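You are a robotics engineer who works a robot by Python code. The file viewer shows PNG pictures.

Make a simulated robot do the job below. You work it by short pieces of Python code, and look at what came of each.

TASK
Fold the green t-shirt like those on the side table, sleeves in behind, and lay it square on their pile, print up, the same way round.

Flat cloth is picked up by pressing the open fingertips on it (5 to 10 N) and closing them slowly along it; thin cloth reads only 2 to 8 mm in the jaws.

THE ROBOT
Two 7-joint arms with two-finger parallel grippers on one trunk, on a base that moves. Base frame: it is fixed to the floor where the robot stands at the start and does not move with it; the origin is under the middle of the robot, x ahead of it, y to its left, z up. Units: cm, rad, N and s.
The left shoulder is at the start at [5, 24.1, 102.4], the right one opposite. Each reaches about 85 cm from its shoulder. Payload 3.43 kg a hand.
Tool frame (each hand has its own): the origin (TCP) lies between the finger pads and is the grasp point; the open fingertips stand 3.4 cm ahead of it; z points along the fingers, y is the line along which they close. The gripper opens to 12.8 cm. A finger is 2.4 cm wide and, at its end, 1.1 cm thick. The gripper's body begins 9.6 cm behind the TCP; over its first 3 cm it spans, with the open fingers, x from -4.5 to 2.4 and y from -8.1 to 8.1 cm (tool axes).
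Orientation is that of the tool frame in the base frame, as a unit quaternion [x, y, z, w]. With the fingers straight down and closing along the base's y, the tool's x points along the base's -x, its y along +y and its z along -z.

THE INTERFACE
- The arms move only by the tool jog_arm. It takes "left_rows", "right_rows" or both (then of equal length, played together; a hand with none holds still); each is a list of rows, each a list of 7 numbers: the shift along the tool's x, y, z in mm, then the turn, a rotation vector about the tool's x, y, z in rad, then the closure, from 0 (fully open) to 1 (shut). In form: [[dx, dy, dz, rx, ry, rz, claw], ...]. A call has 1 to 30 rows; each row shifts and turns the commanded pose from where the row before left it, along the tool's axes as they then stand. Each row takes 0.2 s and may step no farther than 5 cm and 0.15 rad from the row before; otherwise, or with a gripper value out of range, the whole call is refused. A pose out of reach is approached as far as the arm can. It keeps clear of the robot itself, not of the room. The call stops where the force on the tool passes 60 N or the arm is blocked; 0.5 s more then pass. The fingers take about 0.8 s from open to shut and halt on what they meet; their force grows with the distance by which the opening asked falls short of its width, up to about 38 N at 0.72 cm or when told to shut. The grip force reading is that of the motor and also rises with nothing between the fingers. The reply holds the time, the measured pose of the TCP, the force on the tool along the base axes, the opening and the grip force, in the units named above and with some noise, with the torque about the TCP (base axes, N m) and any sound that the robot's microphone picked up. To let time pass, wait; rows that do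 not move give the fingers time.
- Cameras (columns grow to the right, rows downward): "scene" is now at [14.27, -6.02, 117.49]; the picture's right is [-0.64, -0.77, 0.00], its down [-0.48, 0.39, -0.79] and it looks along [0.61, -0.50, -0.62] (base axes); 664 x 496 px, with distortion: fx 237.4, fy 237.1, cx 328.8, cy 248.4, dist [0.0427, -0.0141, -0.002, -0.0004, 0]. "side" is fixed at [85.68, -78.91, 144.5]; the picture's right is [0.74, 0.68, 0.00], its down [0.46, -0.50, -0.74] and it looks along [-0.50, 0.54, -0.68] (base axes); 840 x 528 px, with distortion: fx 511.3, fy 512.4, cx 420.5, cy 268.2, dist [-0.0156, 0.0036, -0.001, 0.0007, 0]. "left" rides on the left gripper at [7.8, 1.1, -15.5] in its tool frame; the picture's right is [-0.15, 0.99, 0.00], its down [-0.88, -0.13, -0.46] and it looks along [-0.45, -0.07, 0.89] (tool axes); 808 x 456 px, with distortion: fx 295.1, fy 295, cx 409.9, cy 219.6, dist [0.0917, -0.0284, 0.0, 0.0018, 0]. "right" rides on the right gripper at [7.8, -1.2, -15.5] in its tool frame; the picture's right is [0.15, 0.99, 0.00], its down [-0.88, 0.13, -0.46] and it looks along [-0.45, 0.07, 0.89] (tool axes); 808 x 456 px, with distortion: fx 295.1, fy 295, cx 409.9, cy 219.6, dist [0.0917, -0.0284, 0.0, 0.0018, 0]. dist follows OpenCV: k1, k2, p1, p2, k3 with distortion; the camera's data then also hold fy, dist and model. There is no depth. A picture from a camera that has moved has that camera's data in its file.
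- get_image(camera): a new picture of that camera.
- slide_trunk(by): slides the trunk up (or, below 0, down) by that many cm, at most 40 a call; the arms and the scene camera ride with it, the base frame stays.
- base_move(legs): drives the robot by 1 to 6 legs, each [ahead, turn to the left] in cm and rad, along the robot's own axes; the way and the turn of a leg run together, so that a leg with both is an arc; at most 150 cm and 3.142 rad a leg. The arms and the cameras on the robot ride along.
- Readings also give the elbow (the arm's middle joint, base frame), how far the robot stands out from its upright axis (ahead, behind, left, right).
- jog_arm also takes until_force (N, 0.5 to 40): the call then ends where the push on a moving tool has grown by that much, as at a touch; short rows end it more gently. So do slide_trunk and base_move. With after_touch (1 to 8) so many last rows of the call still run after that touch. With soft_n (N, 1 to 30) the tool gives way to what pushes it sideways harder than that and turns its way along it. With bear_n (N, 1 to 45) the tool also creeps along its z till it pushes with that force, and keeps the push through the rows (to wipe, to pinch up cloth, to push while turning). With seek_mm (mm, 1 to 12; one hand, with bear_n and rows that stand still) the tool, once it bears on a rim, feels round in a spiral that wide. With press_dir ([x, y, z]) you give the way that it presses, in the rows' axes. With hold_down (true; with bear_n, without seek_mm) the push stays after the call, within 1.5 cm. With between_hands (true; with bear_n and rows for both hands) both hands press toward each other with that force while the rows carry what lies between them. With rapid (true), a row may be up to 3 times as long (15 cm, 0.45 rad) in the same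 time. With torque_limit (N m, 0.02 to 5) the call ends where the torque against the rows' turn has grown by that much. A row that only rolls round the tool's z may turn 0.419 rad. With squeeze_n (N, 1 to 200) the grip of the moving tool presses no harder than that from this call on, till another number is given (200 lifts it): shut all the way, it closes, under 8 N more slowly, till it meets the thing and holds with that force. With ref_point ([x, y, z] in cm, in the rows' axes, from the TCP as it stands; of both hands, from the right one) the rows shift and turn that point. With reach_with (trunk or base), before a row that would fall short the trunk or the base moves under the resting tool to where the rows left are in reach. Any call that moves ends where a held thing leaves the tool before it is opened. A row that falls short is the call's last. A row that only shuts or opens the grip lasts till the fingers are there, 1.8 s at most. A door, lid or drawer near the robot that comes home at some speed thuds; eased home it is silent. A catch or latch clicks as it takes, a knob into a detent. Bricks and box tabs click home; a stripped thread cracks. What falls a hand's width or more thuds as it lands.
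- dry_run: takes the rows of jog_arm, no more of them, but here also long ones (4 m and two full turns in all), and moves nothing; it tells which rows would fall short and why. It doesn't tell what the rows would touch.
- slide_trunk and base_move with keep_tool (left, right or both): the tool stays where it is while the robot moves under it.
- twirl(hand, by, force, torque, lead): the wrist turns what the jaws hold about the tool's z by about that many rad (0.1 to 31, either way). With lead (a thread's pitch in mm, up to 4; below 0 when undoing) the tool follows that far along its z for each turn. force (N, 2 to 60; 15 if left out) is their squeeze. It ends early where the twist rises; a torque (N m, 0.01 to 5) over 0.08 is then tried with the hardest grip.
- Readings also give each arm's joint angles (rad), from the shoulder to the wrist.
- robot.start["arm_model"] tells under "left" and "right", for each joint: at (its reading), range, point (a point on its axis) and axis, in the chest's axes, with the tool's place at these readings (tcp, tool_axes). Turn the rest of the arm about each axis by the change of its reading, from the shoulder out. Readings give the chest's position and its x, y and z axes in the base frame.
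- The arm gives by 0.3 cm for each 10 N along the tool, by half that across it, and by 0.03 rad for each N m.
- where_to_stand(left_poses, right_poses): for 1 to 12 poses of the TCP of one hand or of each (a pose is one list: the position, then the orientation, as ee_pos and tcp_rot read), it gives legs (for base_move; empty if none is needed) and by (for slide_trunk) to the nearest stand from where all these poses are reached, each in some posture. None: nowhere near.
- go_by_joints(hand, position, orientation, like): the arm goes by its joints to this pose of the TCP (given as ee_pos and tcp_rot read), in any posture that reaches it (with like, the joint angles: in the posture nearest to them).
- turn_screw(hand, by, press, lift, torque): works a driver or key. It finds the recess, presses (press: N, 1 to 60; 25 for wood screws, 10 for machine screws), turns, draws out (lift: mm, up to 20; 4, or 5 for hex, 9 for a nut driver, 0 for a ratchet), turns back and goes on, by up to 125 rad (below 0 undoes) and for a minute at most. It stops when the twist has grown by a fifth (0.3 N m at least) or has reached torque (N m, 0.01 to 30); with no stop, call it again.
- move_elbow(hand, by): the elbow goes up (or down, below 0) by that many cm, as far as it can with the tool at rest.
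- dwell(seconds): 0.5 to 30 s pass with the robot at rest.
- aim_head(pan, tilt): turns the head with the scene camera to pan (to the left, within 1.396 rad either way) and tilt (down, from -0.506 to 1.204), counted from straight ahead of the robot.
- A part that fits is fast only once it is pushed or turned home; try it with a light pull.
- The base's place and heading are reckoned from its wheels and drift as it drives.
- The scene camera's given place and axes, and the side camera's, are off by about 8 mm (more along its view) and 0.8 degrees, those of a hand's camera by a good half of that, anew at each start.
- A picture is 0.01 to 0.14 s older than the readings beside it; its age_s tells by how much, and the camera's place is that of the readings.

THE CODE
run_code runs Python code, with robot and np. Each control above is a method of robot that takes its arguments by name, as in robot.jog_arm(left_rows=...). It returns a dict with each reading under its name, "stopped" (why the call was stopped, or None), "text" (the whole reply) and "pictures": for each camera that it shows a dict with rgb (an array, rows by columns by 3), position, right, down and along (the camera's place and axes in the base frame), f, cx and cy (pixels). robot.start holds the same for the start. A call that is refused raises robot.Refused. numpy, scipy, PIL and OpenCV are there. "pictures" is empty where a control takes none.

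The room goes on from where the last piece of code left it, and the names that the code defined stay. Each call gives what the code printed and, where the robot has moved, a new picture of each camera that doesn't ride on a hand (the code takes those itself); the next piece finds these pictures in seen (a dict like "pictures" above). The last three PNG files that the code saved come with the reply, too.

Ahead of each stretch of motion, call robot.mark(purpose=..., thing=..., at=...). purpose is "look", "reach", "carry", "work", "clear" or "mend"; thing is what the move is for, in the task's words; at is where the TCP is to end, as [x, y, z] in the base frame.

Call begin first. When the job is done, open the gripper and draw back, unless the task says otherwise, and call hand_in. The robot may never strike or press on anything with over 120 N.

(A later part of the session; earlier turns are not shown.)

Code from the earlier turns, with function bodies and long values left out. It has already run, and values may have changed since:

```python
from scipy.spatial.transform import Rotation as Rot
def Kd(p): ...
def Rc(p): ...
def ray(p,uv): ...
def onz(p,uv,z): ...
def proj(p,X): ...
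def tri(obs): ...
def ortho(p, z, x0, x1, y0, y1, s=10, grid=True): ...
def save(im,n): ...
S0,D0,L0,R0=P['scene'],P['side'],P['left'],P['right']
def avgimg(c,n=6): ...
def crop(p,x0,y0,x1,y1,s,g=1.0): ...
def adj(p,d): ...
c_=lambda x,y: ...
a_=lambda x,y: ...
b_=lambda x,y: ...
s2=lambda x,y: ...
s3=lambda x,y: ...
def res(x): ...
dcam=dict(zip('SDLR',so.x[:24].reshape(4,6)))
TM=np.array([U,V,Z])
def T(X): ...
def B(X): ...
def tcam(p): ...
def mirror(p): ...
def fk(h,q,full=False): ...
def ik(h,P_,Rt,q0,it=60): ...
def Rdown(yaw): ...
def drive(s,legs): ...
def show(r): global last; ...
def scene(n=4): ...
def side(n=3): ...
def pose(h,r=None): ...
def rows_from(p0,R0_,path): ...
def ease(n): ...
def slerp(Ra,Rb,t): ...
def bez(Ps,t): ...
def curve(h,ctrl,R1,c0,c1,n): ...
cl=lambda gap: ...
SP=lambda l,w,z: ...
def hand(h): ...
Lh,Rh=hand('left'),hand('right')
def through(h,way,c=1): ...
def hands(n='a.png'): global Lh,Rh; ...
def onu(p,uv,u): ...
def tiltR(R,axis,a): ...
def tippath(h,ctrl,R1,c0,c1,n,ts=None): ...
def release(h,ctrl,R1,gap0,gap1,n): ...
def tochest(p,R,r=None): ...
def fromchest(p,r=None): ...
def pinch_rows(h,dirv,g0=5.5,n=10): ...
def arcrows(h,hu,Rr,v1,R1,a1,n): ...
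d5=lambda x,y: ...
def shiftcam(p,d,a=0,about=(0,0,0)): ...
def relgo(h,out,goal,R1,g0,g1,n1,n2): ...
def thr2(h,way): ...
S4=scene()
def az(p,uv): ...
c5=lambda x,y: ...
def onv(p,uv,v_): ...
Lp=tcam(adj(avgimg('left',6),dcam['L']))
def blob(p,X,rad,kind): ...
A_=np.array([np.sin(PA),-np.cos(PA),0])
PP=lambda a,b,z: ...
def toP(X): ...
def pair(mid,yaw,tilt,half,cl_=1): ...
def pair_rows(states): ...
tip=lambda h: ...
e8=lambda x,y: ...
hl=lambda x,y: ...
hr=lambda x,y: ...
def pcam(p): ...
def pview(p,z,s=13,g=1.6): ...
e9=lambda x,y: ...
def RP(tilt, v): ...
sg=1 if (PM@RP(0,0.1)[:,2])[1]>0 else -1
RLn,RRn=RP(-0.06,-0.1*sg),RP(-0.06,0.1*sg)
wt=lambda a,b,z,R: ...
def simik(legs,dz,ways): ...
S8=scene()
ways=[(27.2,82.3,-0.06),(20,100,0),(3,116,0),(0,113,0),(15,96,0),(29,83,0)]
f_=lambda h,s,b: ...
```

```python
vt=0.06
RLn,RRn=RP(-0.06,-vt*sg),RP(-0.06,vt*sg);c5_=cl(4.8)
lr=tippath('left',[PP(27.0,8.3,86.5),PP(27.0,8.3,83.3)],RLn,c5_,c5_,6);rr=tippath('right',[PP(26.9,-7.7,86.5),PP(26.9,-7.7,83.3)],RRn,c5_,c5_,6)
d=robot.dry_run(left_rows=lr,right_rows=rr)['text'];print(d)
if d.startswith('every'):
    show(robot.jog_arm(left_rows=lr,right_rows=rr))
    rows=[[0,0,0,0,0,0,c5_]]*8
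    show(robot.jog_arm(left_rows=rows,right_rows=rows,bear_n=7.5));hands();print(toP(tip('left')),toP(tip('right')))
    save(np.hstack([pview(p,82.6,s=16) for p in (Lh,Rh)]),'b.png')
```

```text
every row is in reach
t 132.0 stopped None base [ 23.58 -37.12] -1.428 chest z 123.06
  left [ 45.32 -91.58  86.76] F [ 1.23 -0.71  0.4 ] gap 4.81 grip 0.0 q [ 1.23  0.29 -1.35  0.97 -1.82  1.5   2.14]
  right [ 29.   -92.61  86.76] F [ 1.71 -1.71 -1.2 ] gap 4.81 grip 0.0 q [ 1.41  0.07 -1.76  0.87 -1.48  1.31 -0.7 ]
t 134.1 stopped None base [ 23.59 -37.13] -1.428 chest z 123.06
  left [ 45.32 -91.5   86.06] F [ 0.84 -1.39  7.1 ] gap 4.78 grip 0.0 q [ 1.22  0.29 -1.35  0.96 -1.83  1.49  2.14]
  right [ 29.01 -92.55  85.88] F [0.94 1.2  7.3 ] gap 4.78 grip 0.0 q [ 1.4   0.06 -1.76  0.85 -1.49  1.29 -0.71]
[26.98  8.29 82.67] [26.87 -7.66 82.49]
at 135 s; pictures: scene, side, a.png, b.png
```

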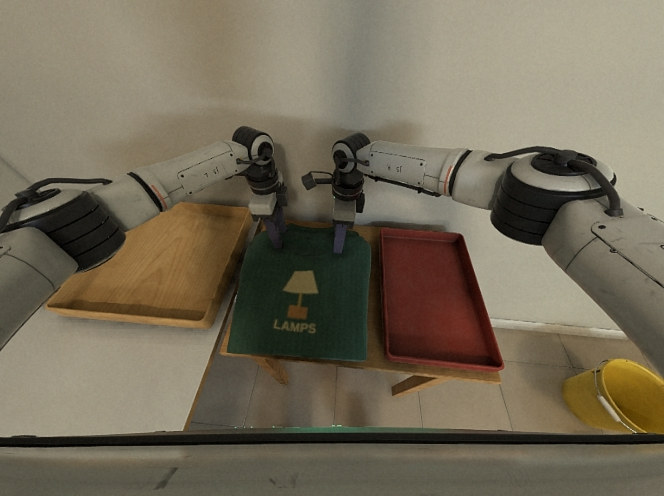

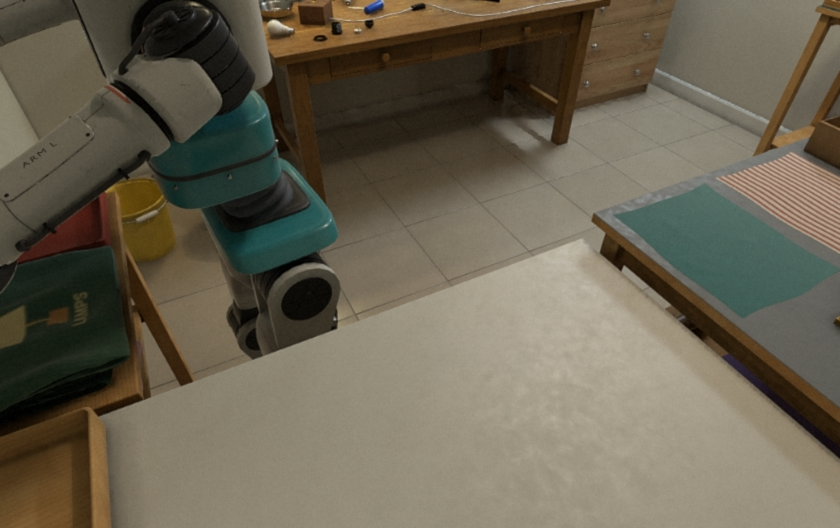

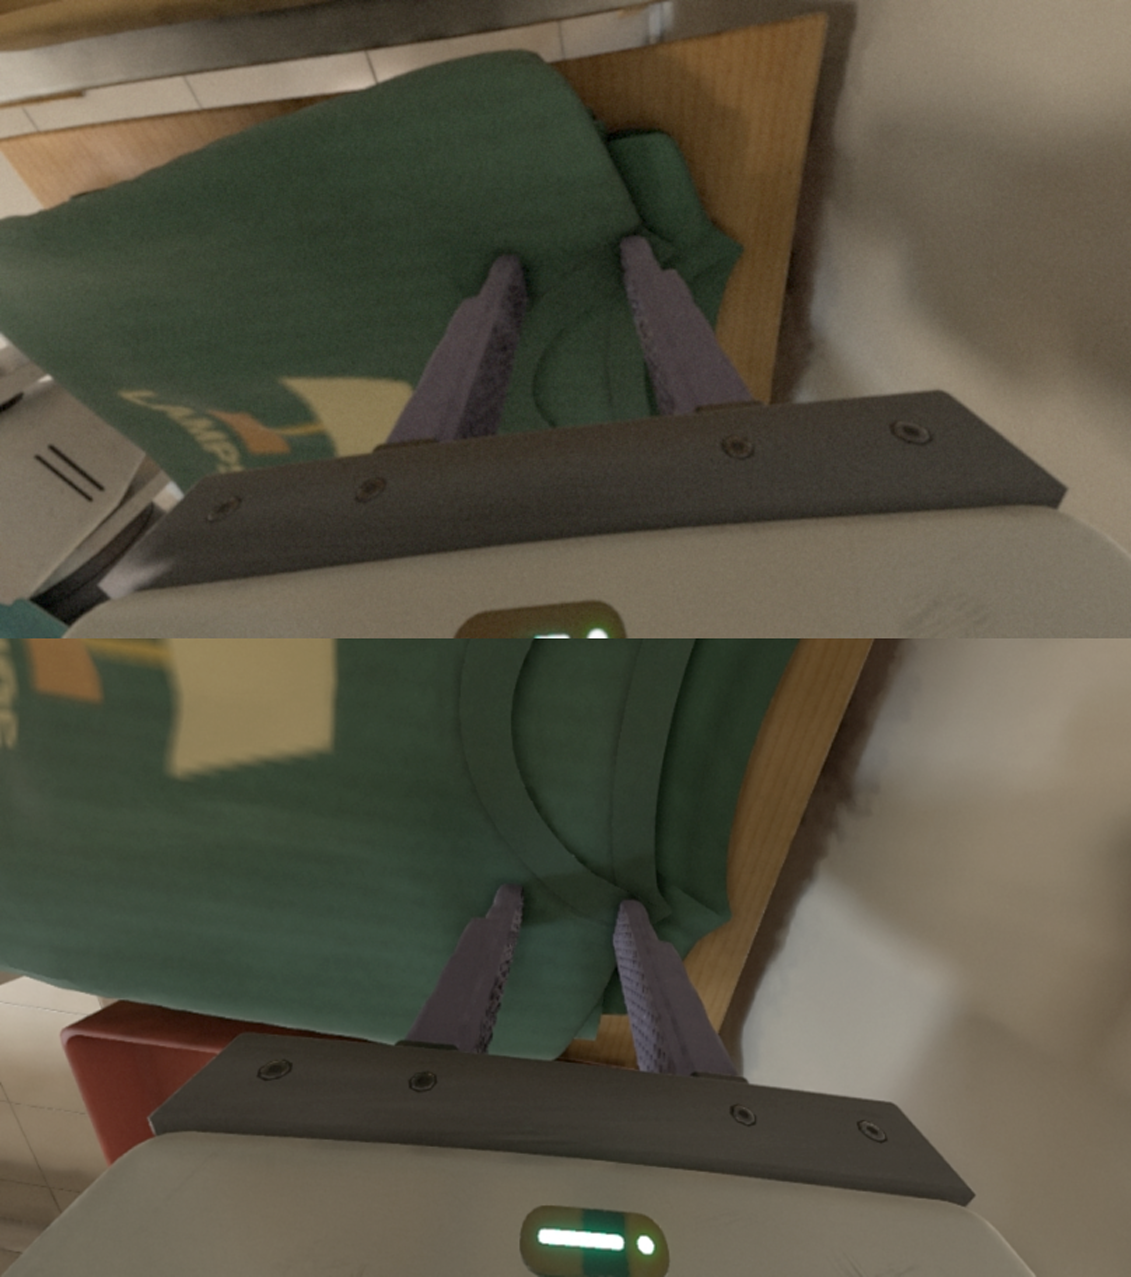

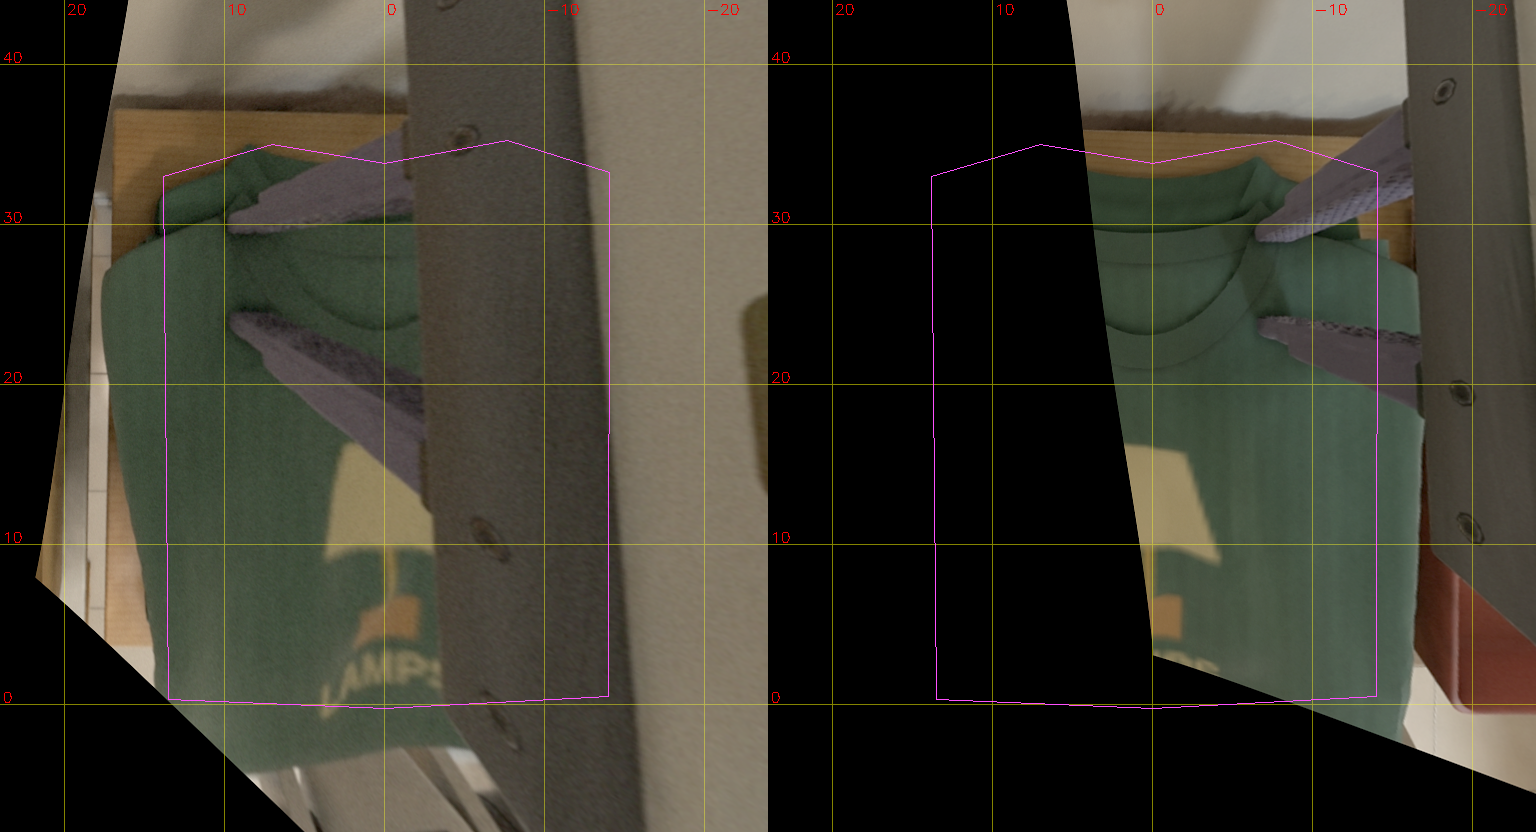

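```python
show(robot.jog_arm(left_rows=pinch_rows('left',-A_,4.8,9),right_rows=pinch_rows('right',-A_,4.8,9),bear_n=7.5));hands();print(toP(tip('left')),toP(tip('right')))
```

```text
t 139.6 stopped None base [ 23.59 -37.13] -1.428 chest z 123.06
  left [ 45.08 -89.69  86.07] F [-1.28 -5.71  6.4 ] gap 0.68 grip 4.7 q [ 1.2   0.36 -1.35  1.11 -1.83  1.49  2.21]
  right [ 28.98 -90.78  85.89] F [ 3.06 -5.05  8.5 ] gap 0.68 grip 7.3 q [ 1.41  0.11 -1.77  0.99 -1.51  1.27 -0.62]
[25.18  8.16 82.68] [25.11 -7.55 82.5 ]
at 140 s; pictures: scene, side, a.png
```

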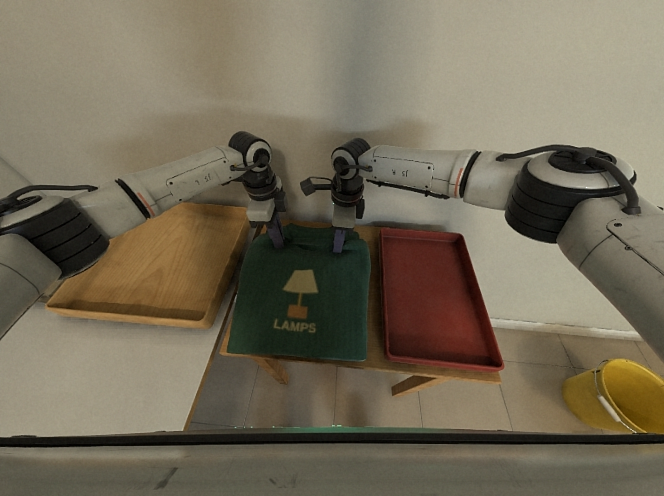

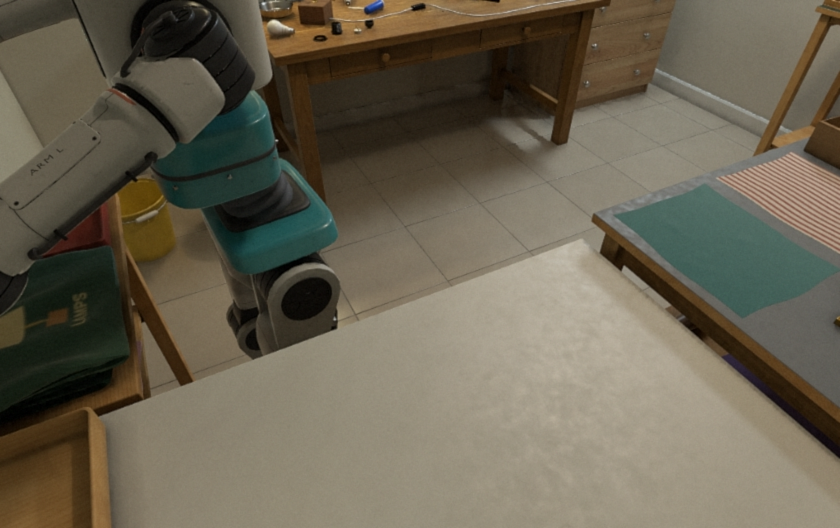

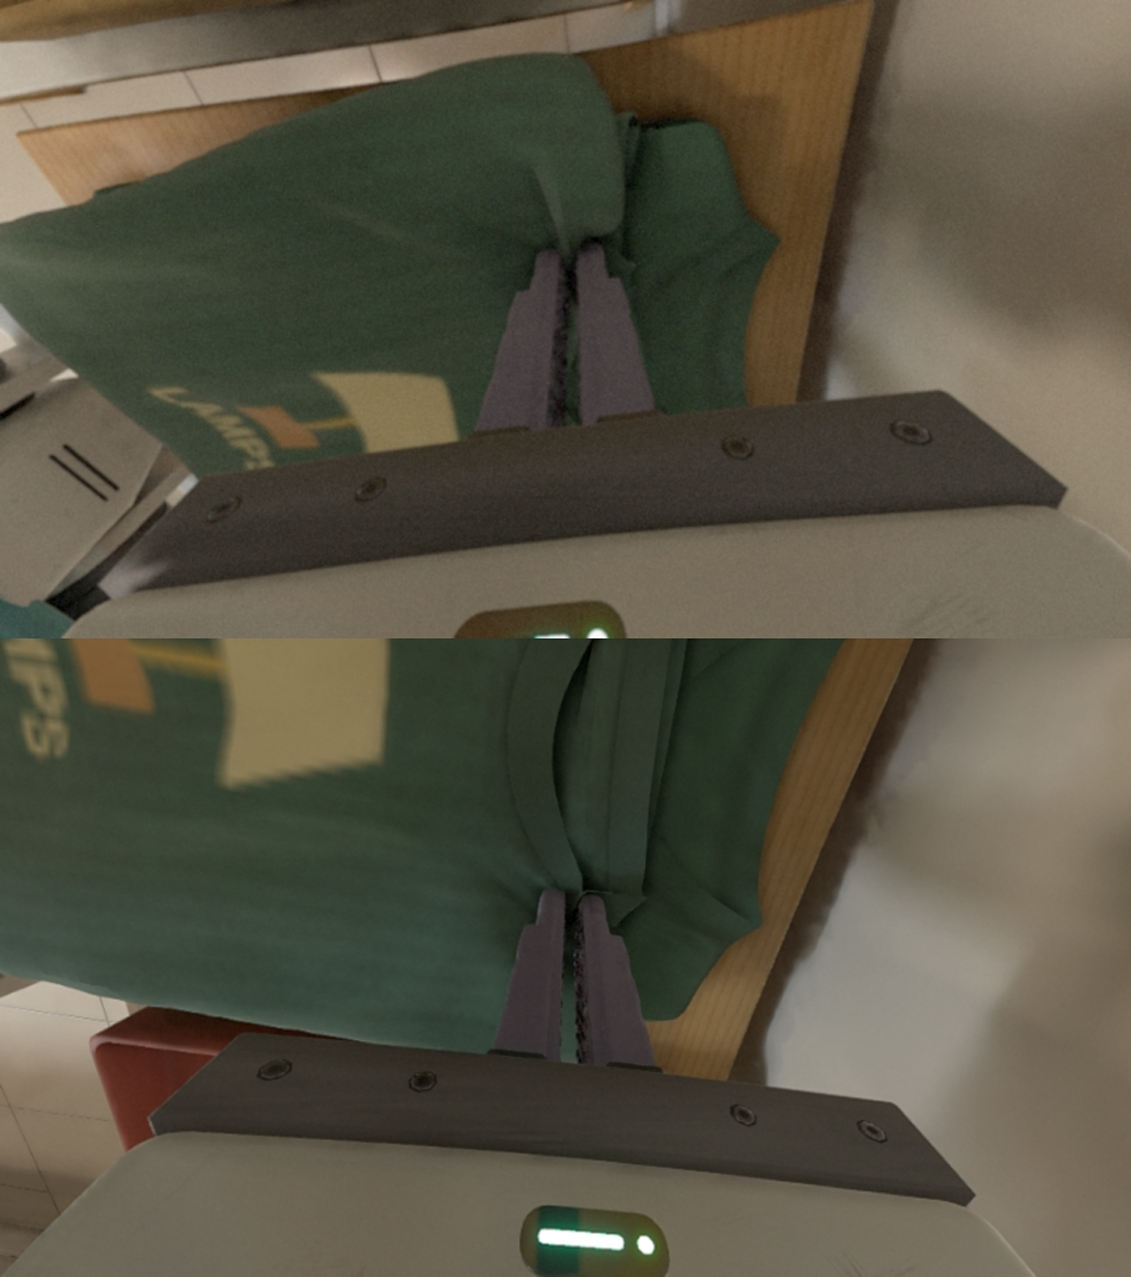

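```python
lr=tippath('left',[PP(24.6,8.2,88.7)],RLn,1,1,7);rr=tippath('right',[PP(24.6,-7.6,88.6)],RRn,1,1,7)
show(robot.jog_arm(left_rows=lr,right_rows=rr));hands()
S8=scene();save(crop(S8,190,190,420,380,5,1.6),'b.png');save(crop(side(),0,220,200,440,5,1.8),'c.png')
```

```text
t 142.6 stopped None base [ 23.58 -37.12] -1.428 chest z 123.06
  left [ 45.09 -88.95  91.58] F [ 0.91 -0.73  0.1 ] gap 0.38 grip 37.9 q [ 1.28  0.4  -1.32  1.21 -1.78  1.61  2.27]
  right [ 28.88 -90.06  91.46] F [ 3.22 -0.61  0.9 ] gap 0.27 grip 38.3 q [ 1.5   0.15 -1.74  1.09 -1.46  1.38 -0.57]
at 143 s; pictures: scene, side, a.png, b.png, c.png
```

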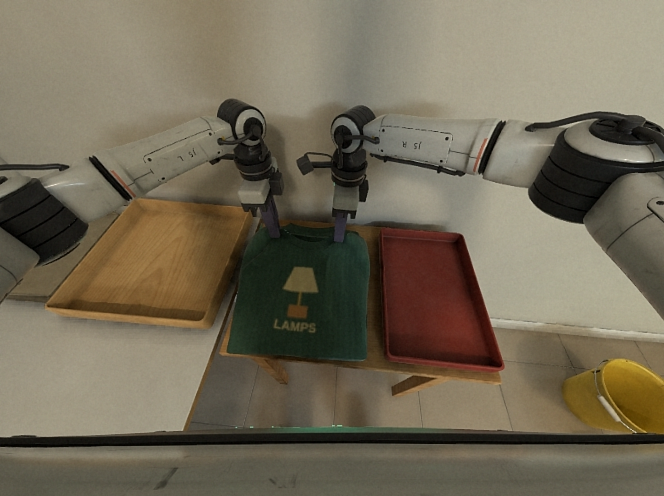

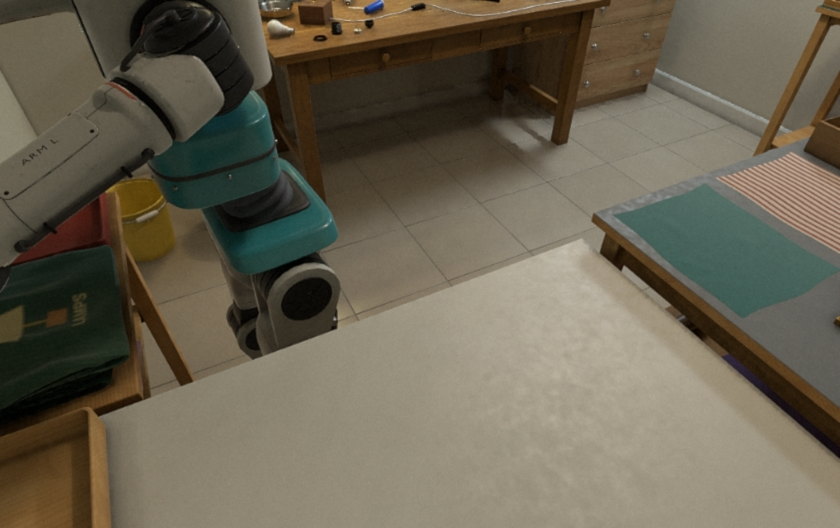

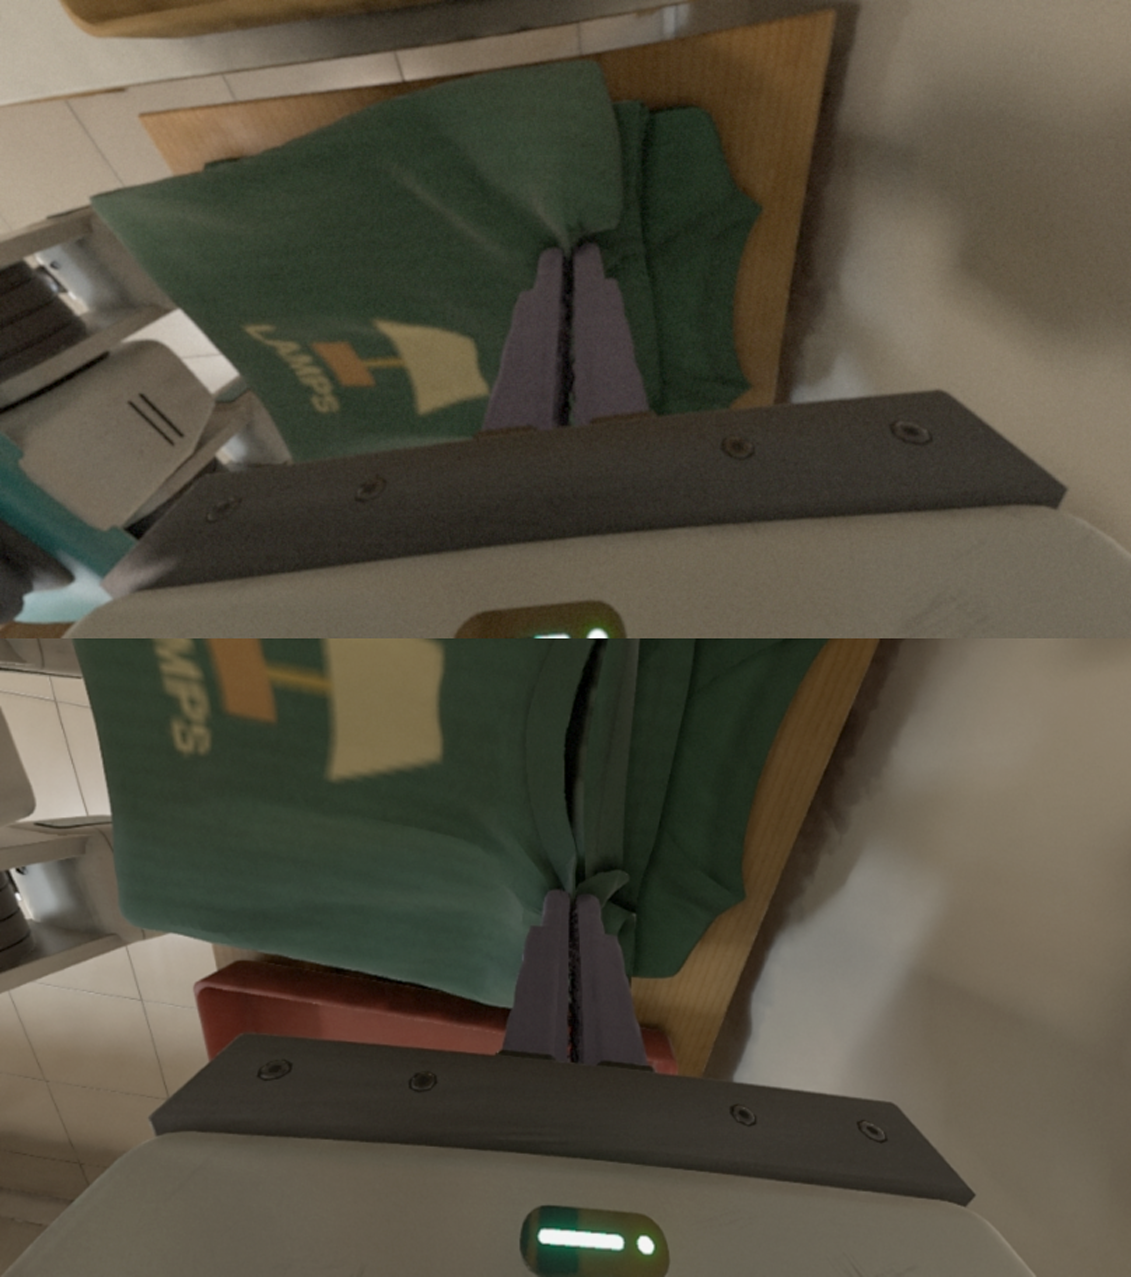

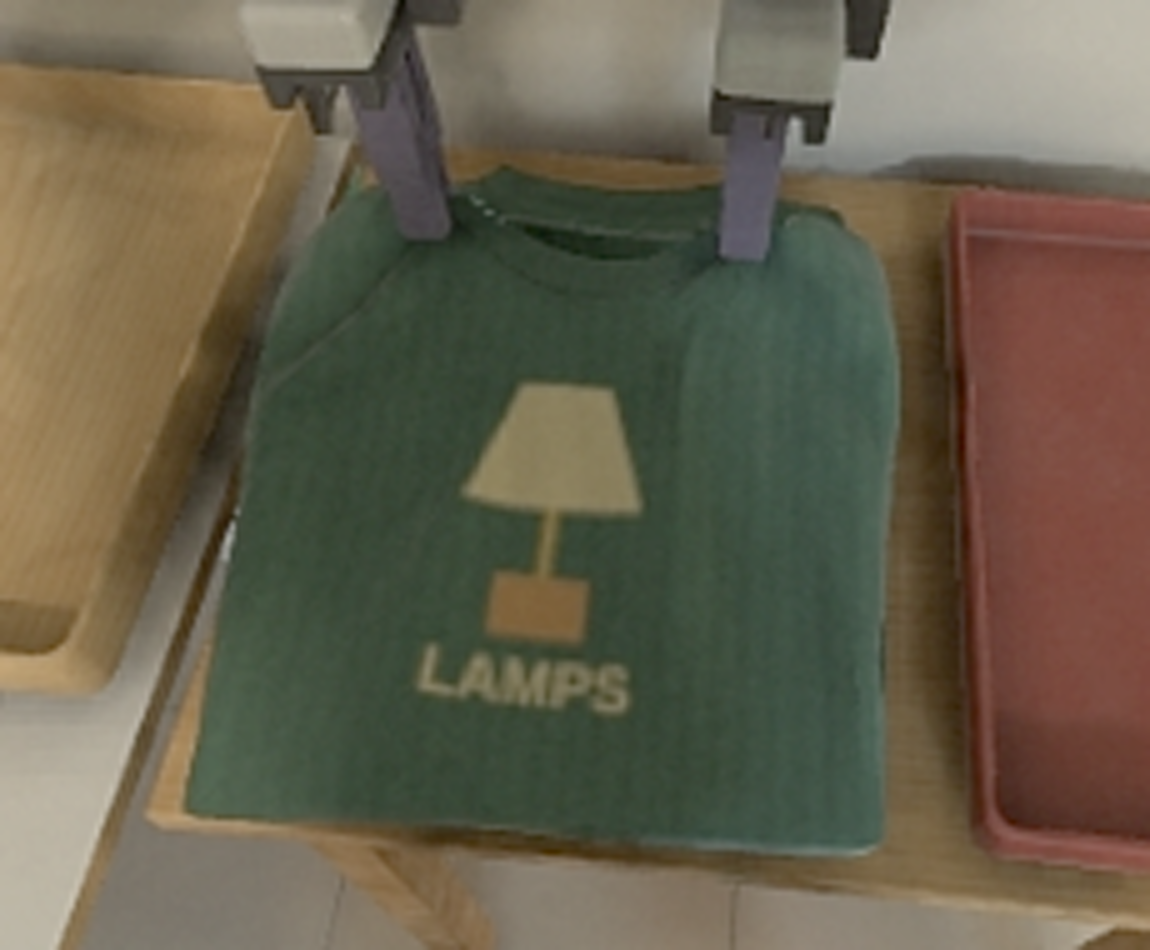

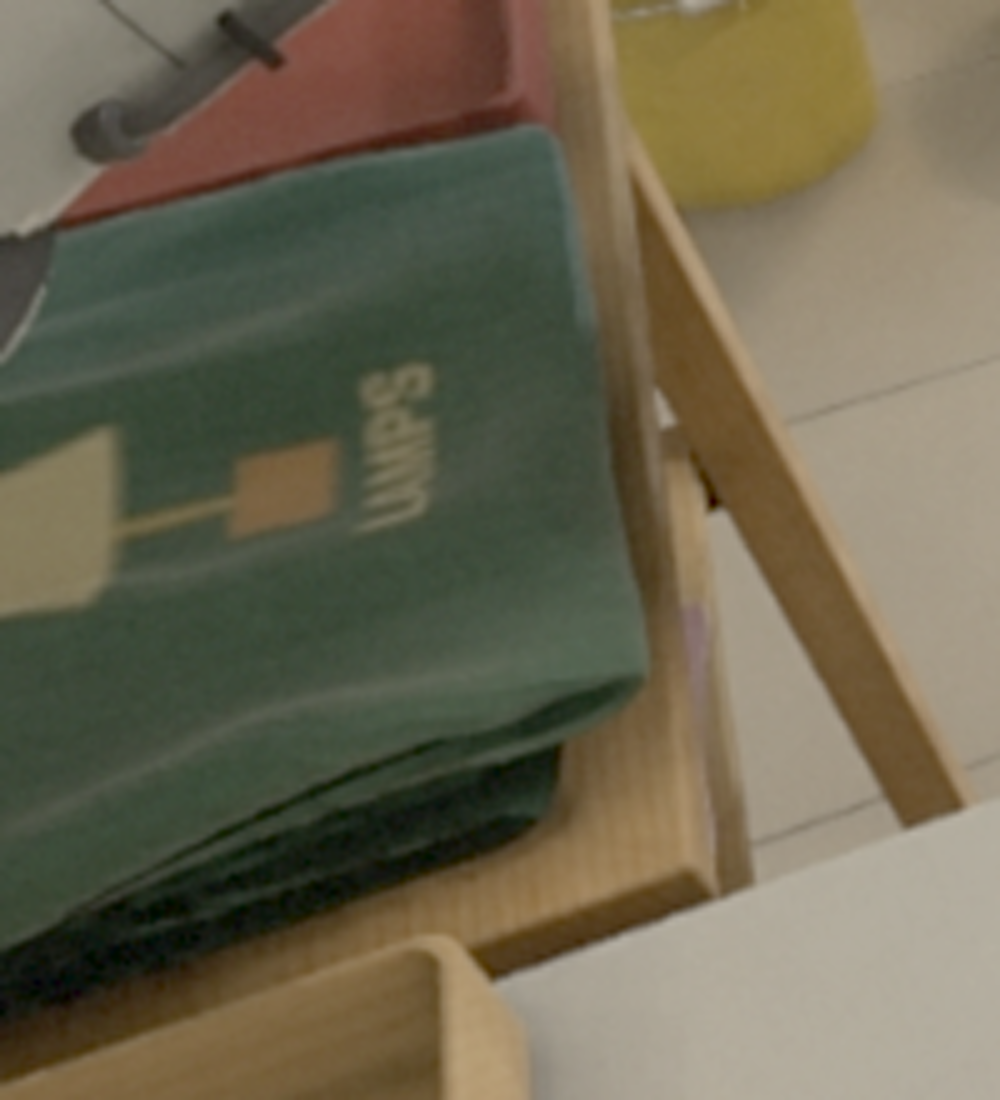

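```python
Lh=tcam(adj(avgimg('left',6),dcam['L']));Rh=tcam(adj(avgimg('right',6),dcam['R']))
save(np.hstack([pview(p,82.4,s=17,g=1.9) for p in (Lh,Rh)]),'b.png')
save(np.hstack([crop(Lh,330,20,560,320,3,2.0),crop(Rh,330,0,560,300,3,2.0)]),'a.png')
print(toP(tip('left')),toP(tip('right')))
```

```text
[24.4   8.25 88.19] [24.32 -7.63 88.07]
at 143 s; pictures: b.png, a.png
```

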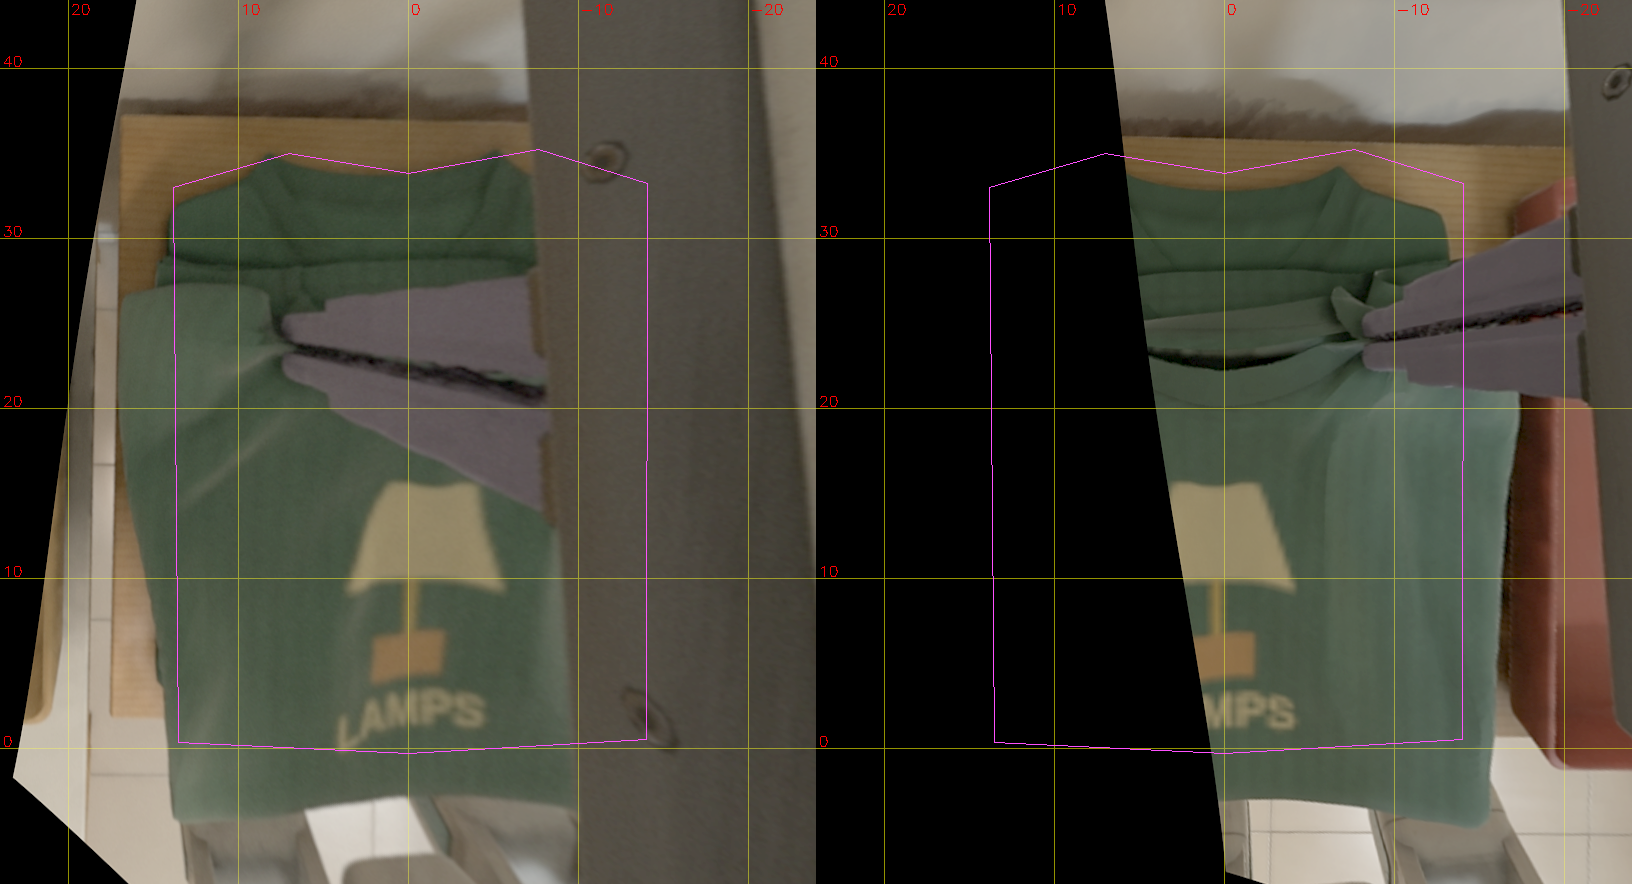

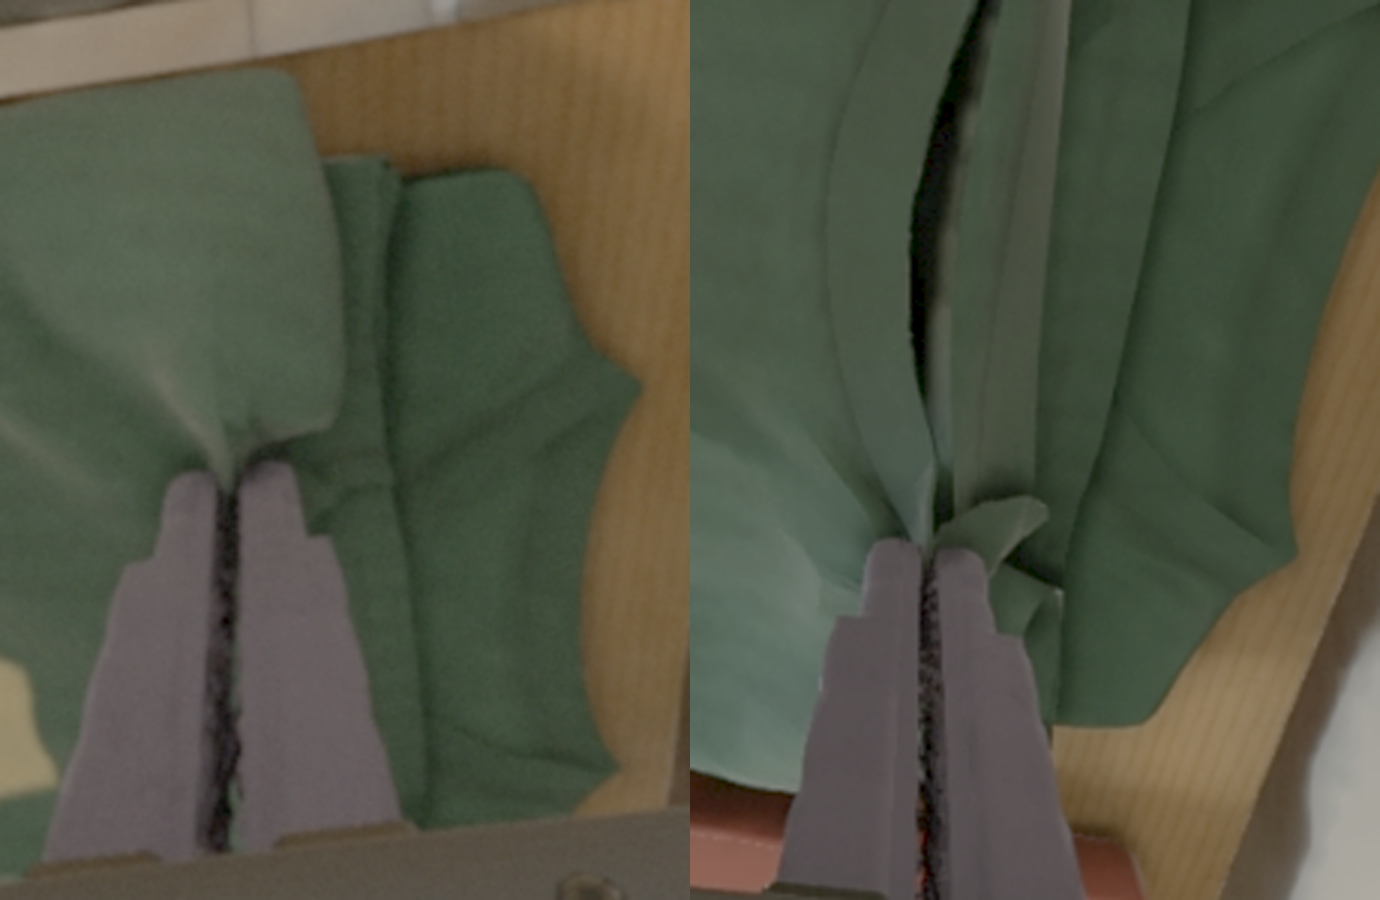

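```python
RLn,RRn=RP(0.15,-vt*sg),RP(0.15,vt*sg)
lr=tippath('left',[PP(25.5,8.2,84.3),PP(29.2,8.2,84.0)],RLn,1,1,10);rr=tippath('right',[PP(25.5,-7.6,84.2),PP(29.2,-7.6,83.9)],RRn,1,1,10)
d=robot.dry_run(left_rows=lr,right_rows=rr)['text'];print(d)
def look():
    global S8
    hands();S8=scene();save(np.hstack([pview(p,83,g=1.8) for p in (S8,Lh,Rh)]),'b.png');save(crop(side(),0,220,200,440,5,1.8),'c.png');print(toP(tip('left')),toP(tip('right')))
if d.startswith('every'):
    robot.mark(purpose='mend',thing='green t-shirt, draw it square on the pile',at=B(PP(28.7,8.4,87.3)).tolist())
    show(robot.jog_arm(left_rows=lr,right_rows=rr));look()
```

```text
every row is in reach
t 145.1 stopped None base [ 23.59 -37.13] -1.428 chest z 123.06
  left [ 45.3  -93.    87.31] F [-2.32  1.06 -0.7 ] gap 0.38 grip 37.7 q [ 1.2   0.41 -1.36  1.22 -1.96  1.36  2.3 ]
  right [ 29.18 -94.17  87.22] F [ 3.58  1.55 -0.6 ] gap 0.24 grip 38.1 q [ 1.45  0.15 -1.81  1.11 -1.67  1.15 -0.48]
[29.19  8.15 83.95] [29.2  -7.58 83.87]
at 150 s; pictures: scene, side, a.png, b.png, c.png
```

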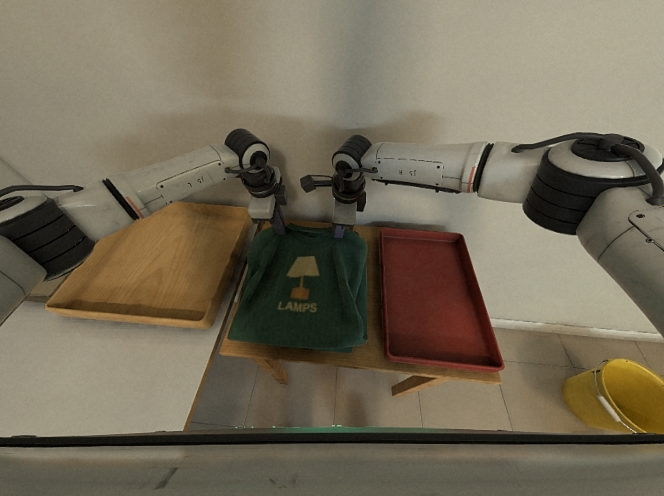

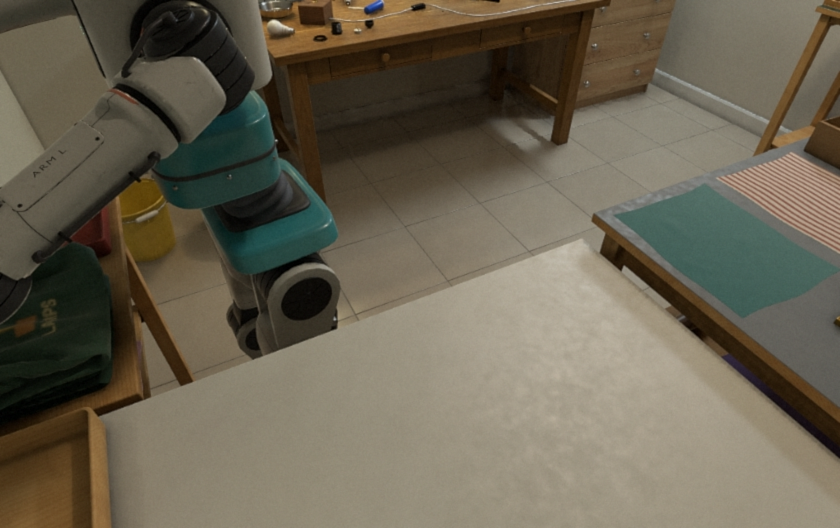

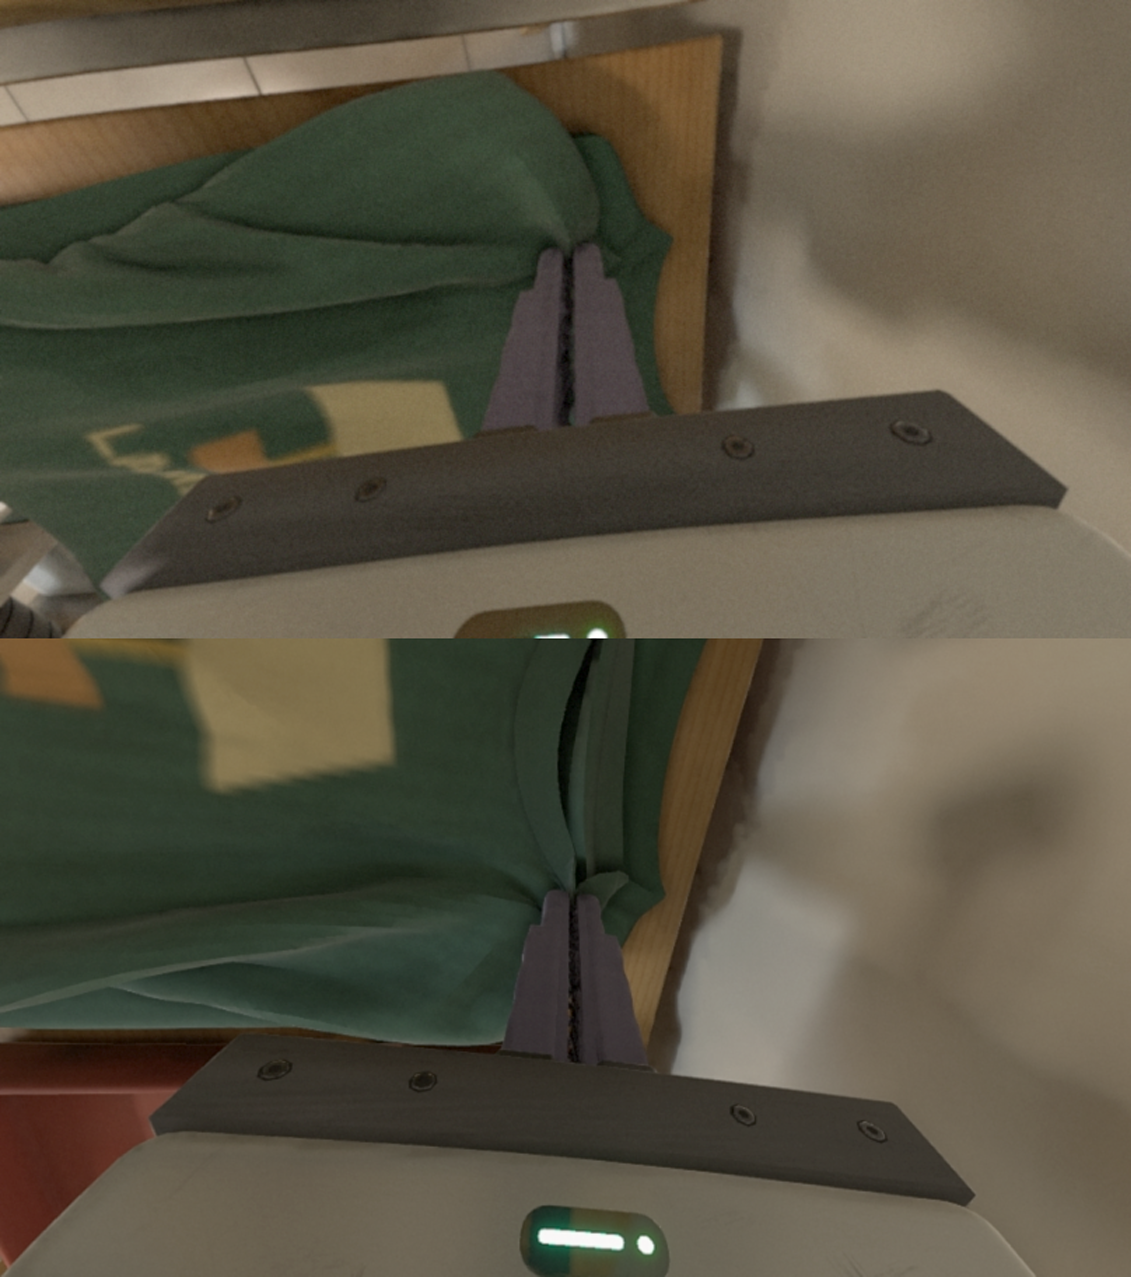

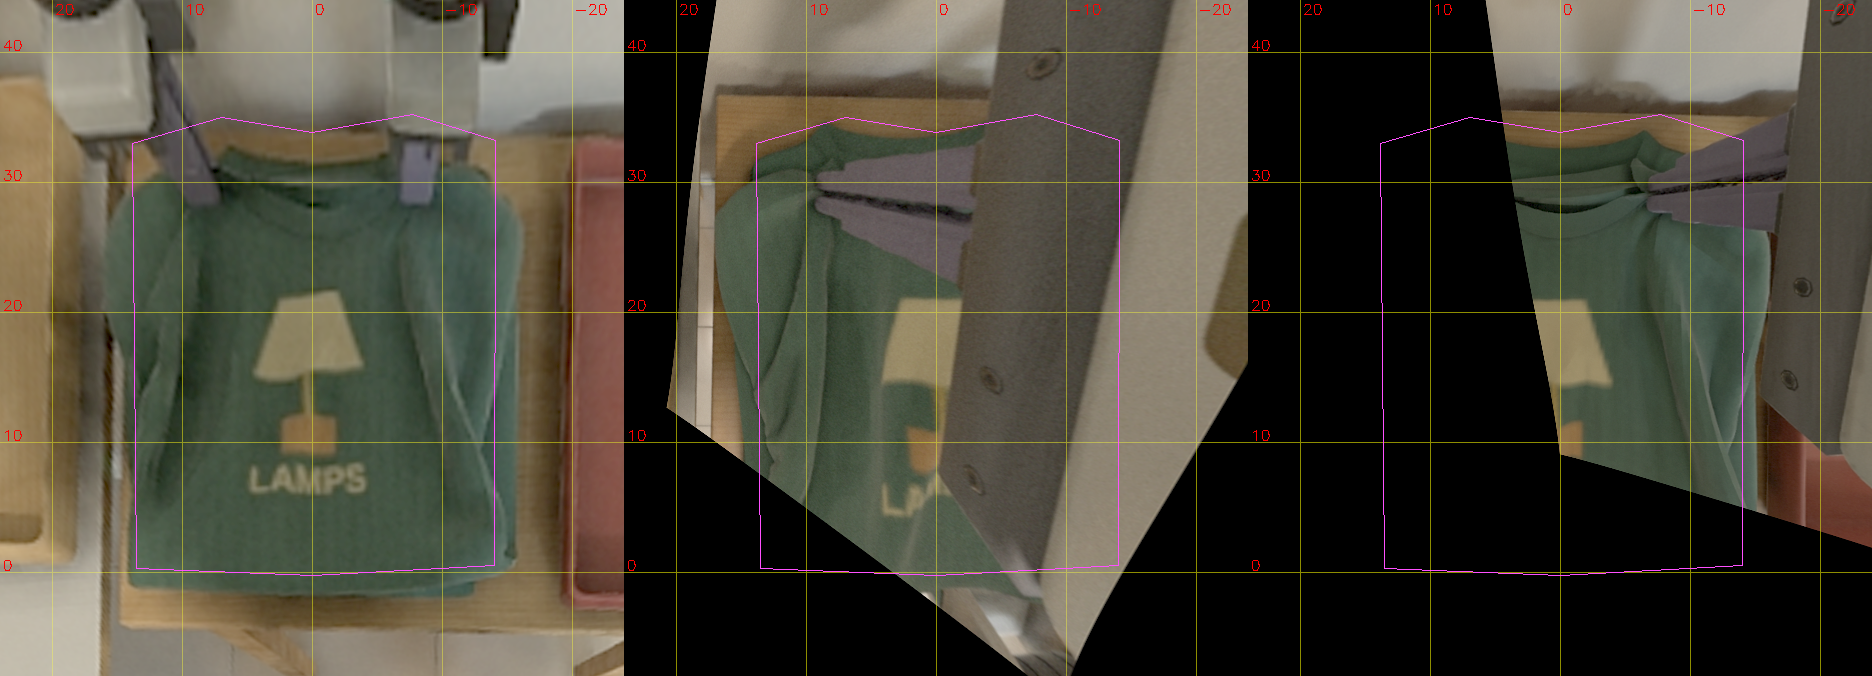

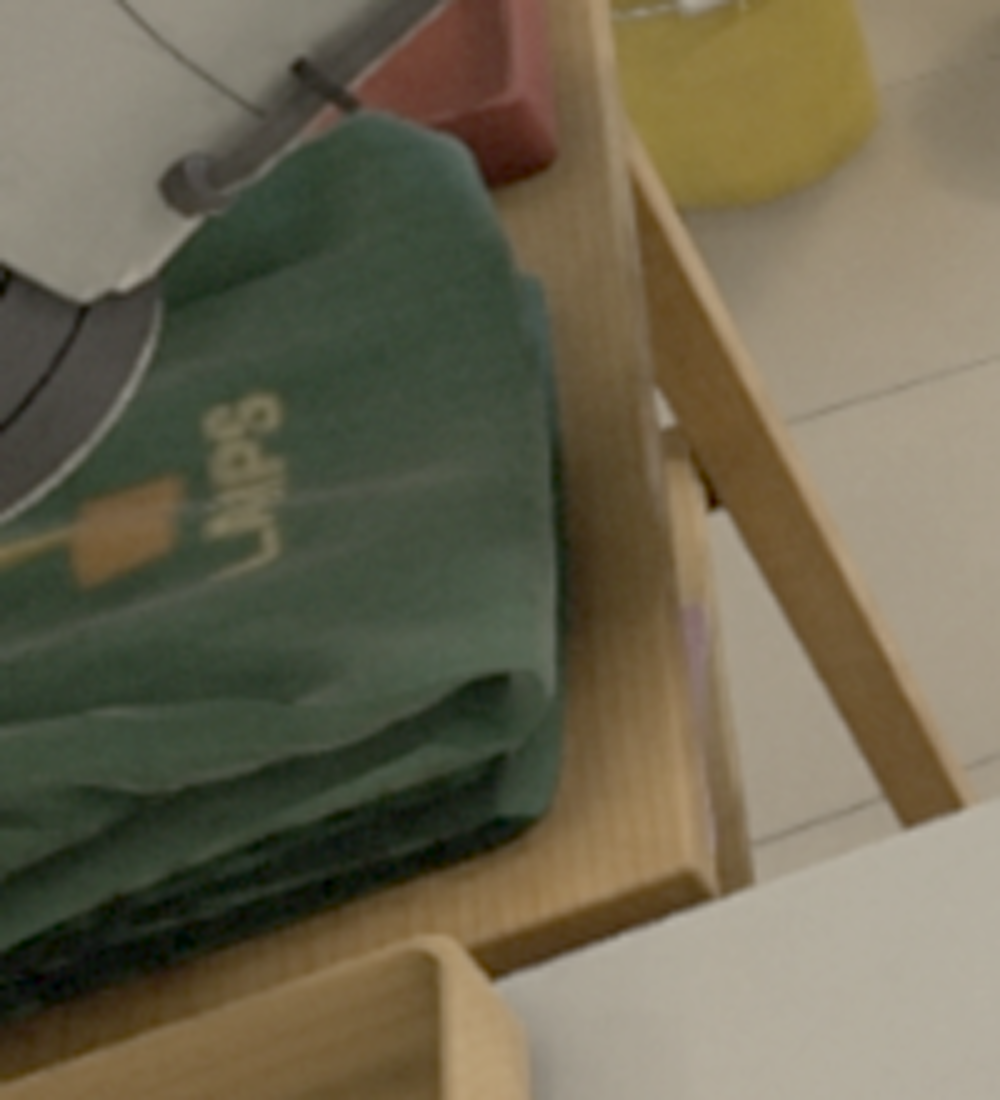

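```python
S8=scene(8);save(crop(S8,210,200,400,370,7,1.8),'a.png')
D8=side(6)
# register the side camera to the present frame by the side table's near-left corner and the red tray corner
b5=lambda x,y:np.array((x/5-.4,220+y/5-.4))
stS=onz(S8,[(221,349)],77.2)[0];stD=onz(D8,[b5(706,868)],77.2)[0];print(toP(stS),toP(stD))
Dn=shiftcam(D8,stS-stD,0.055,stD)
pb=lambda p,X,r:blob(p,X,r,'o')
X,e=tri([(S8,pb(S8,PP(10.5,0.3,83),11)),(Dn,b5(125,530))]);print('base',toP(X),e)
save(crop(D8,0,225,150,430,7,2.1),'b.png')
```

```text
[-2.04 17.03 77.2 ] [-1.24 14.15 77.2 ]
base [11.2   0.34 82.93] [array([ 0.1, -2.2]), array([ 4.2, -0.2])]
at 154 s; pictures: a.png, b.png
```

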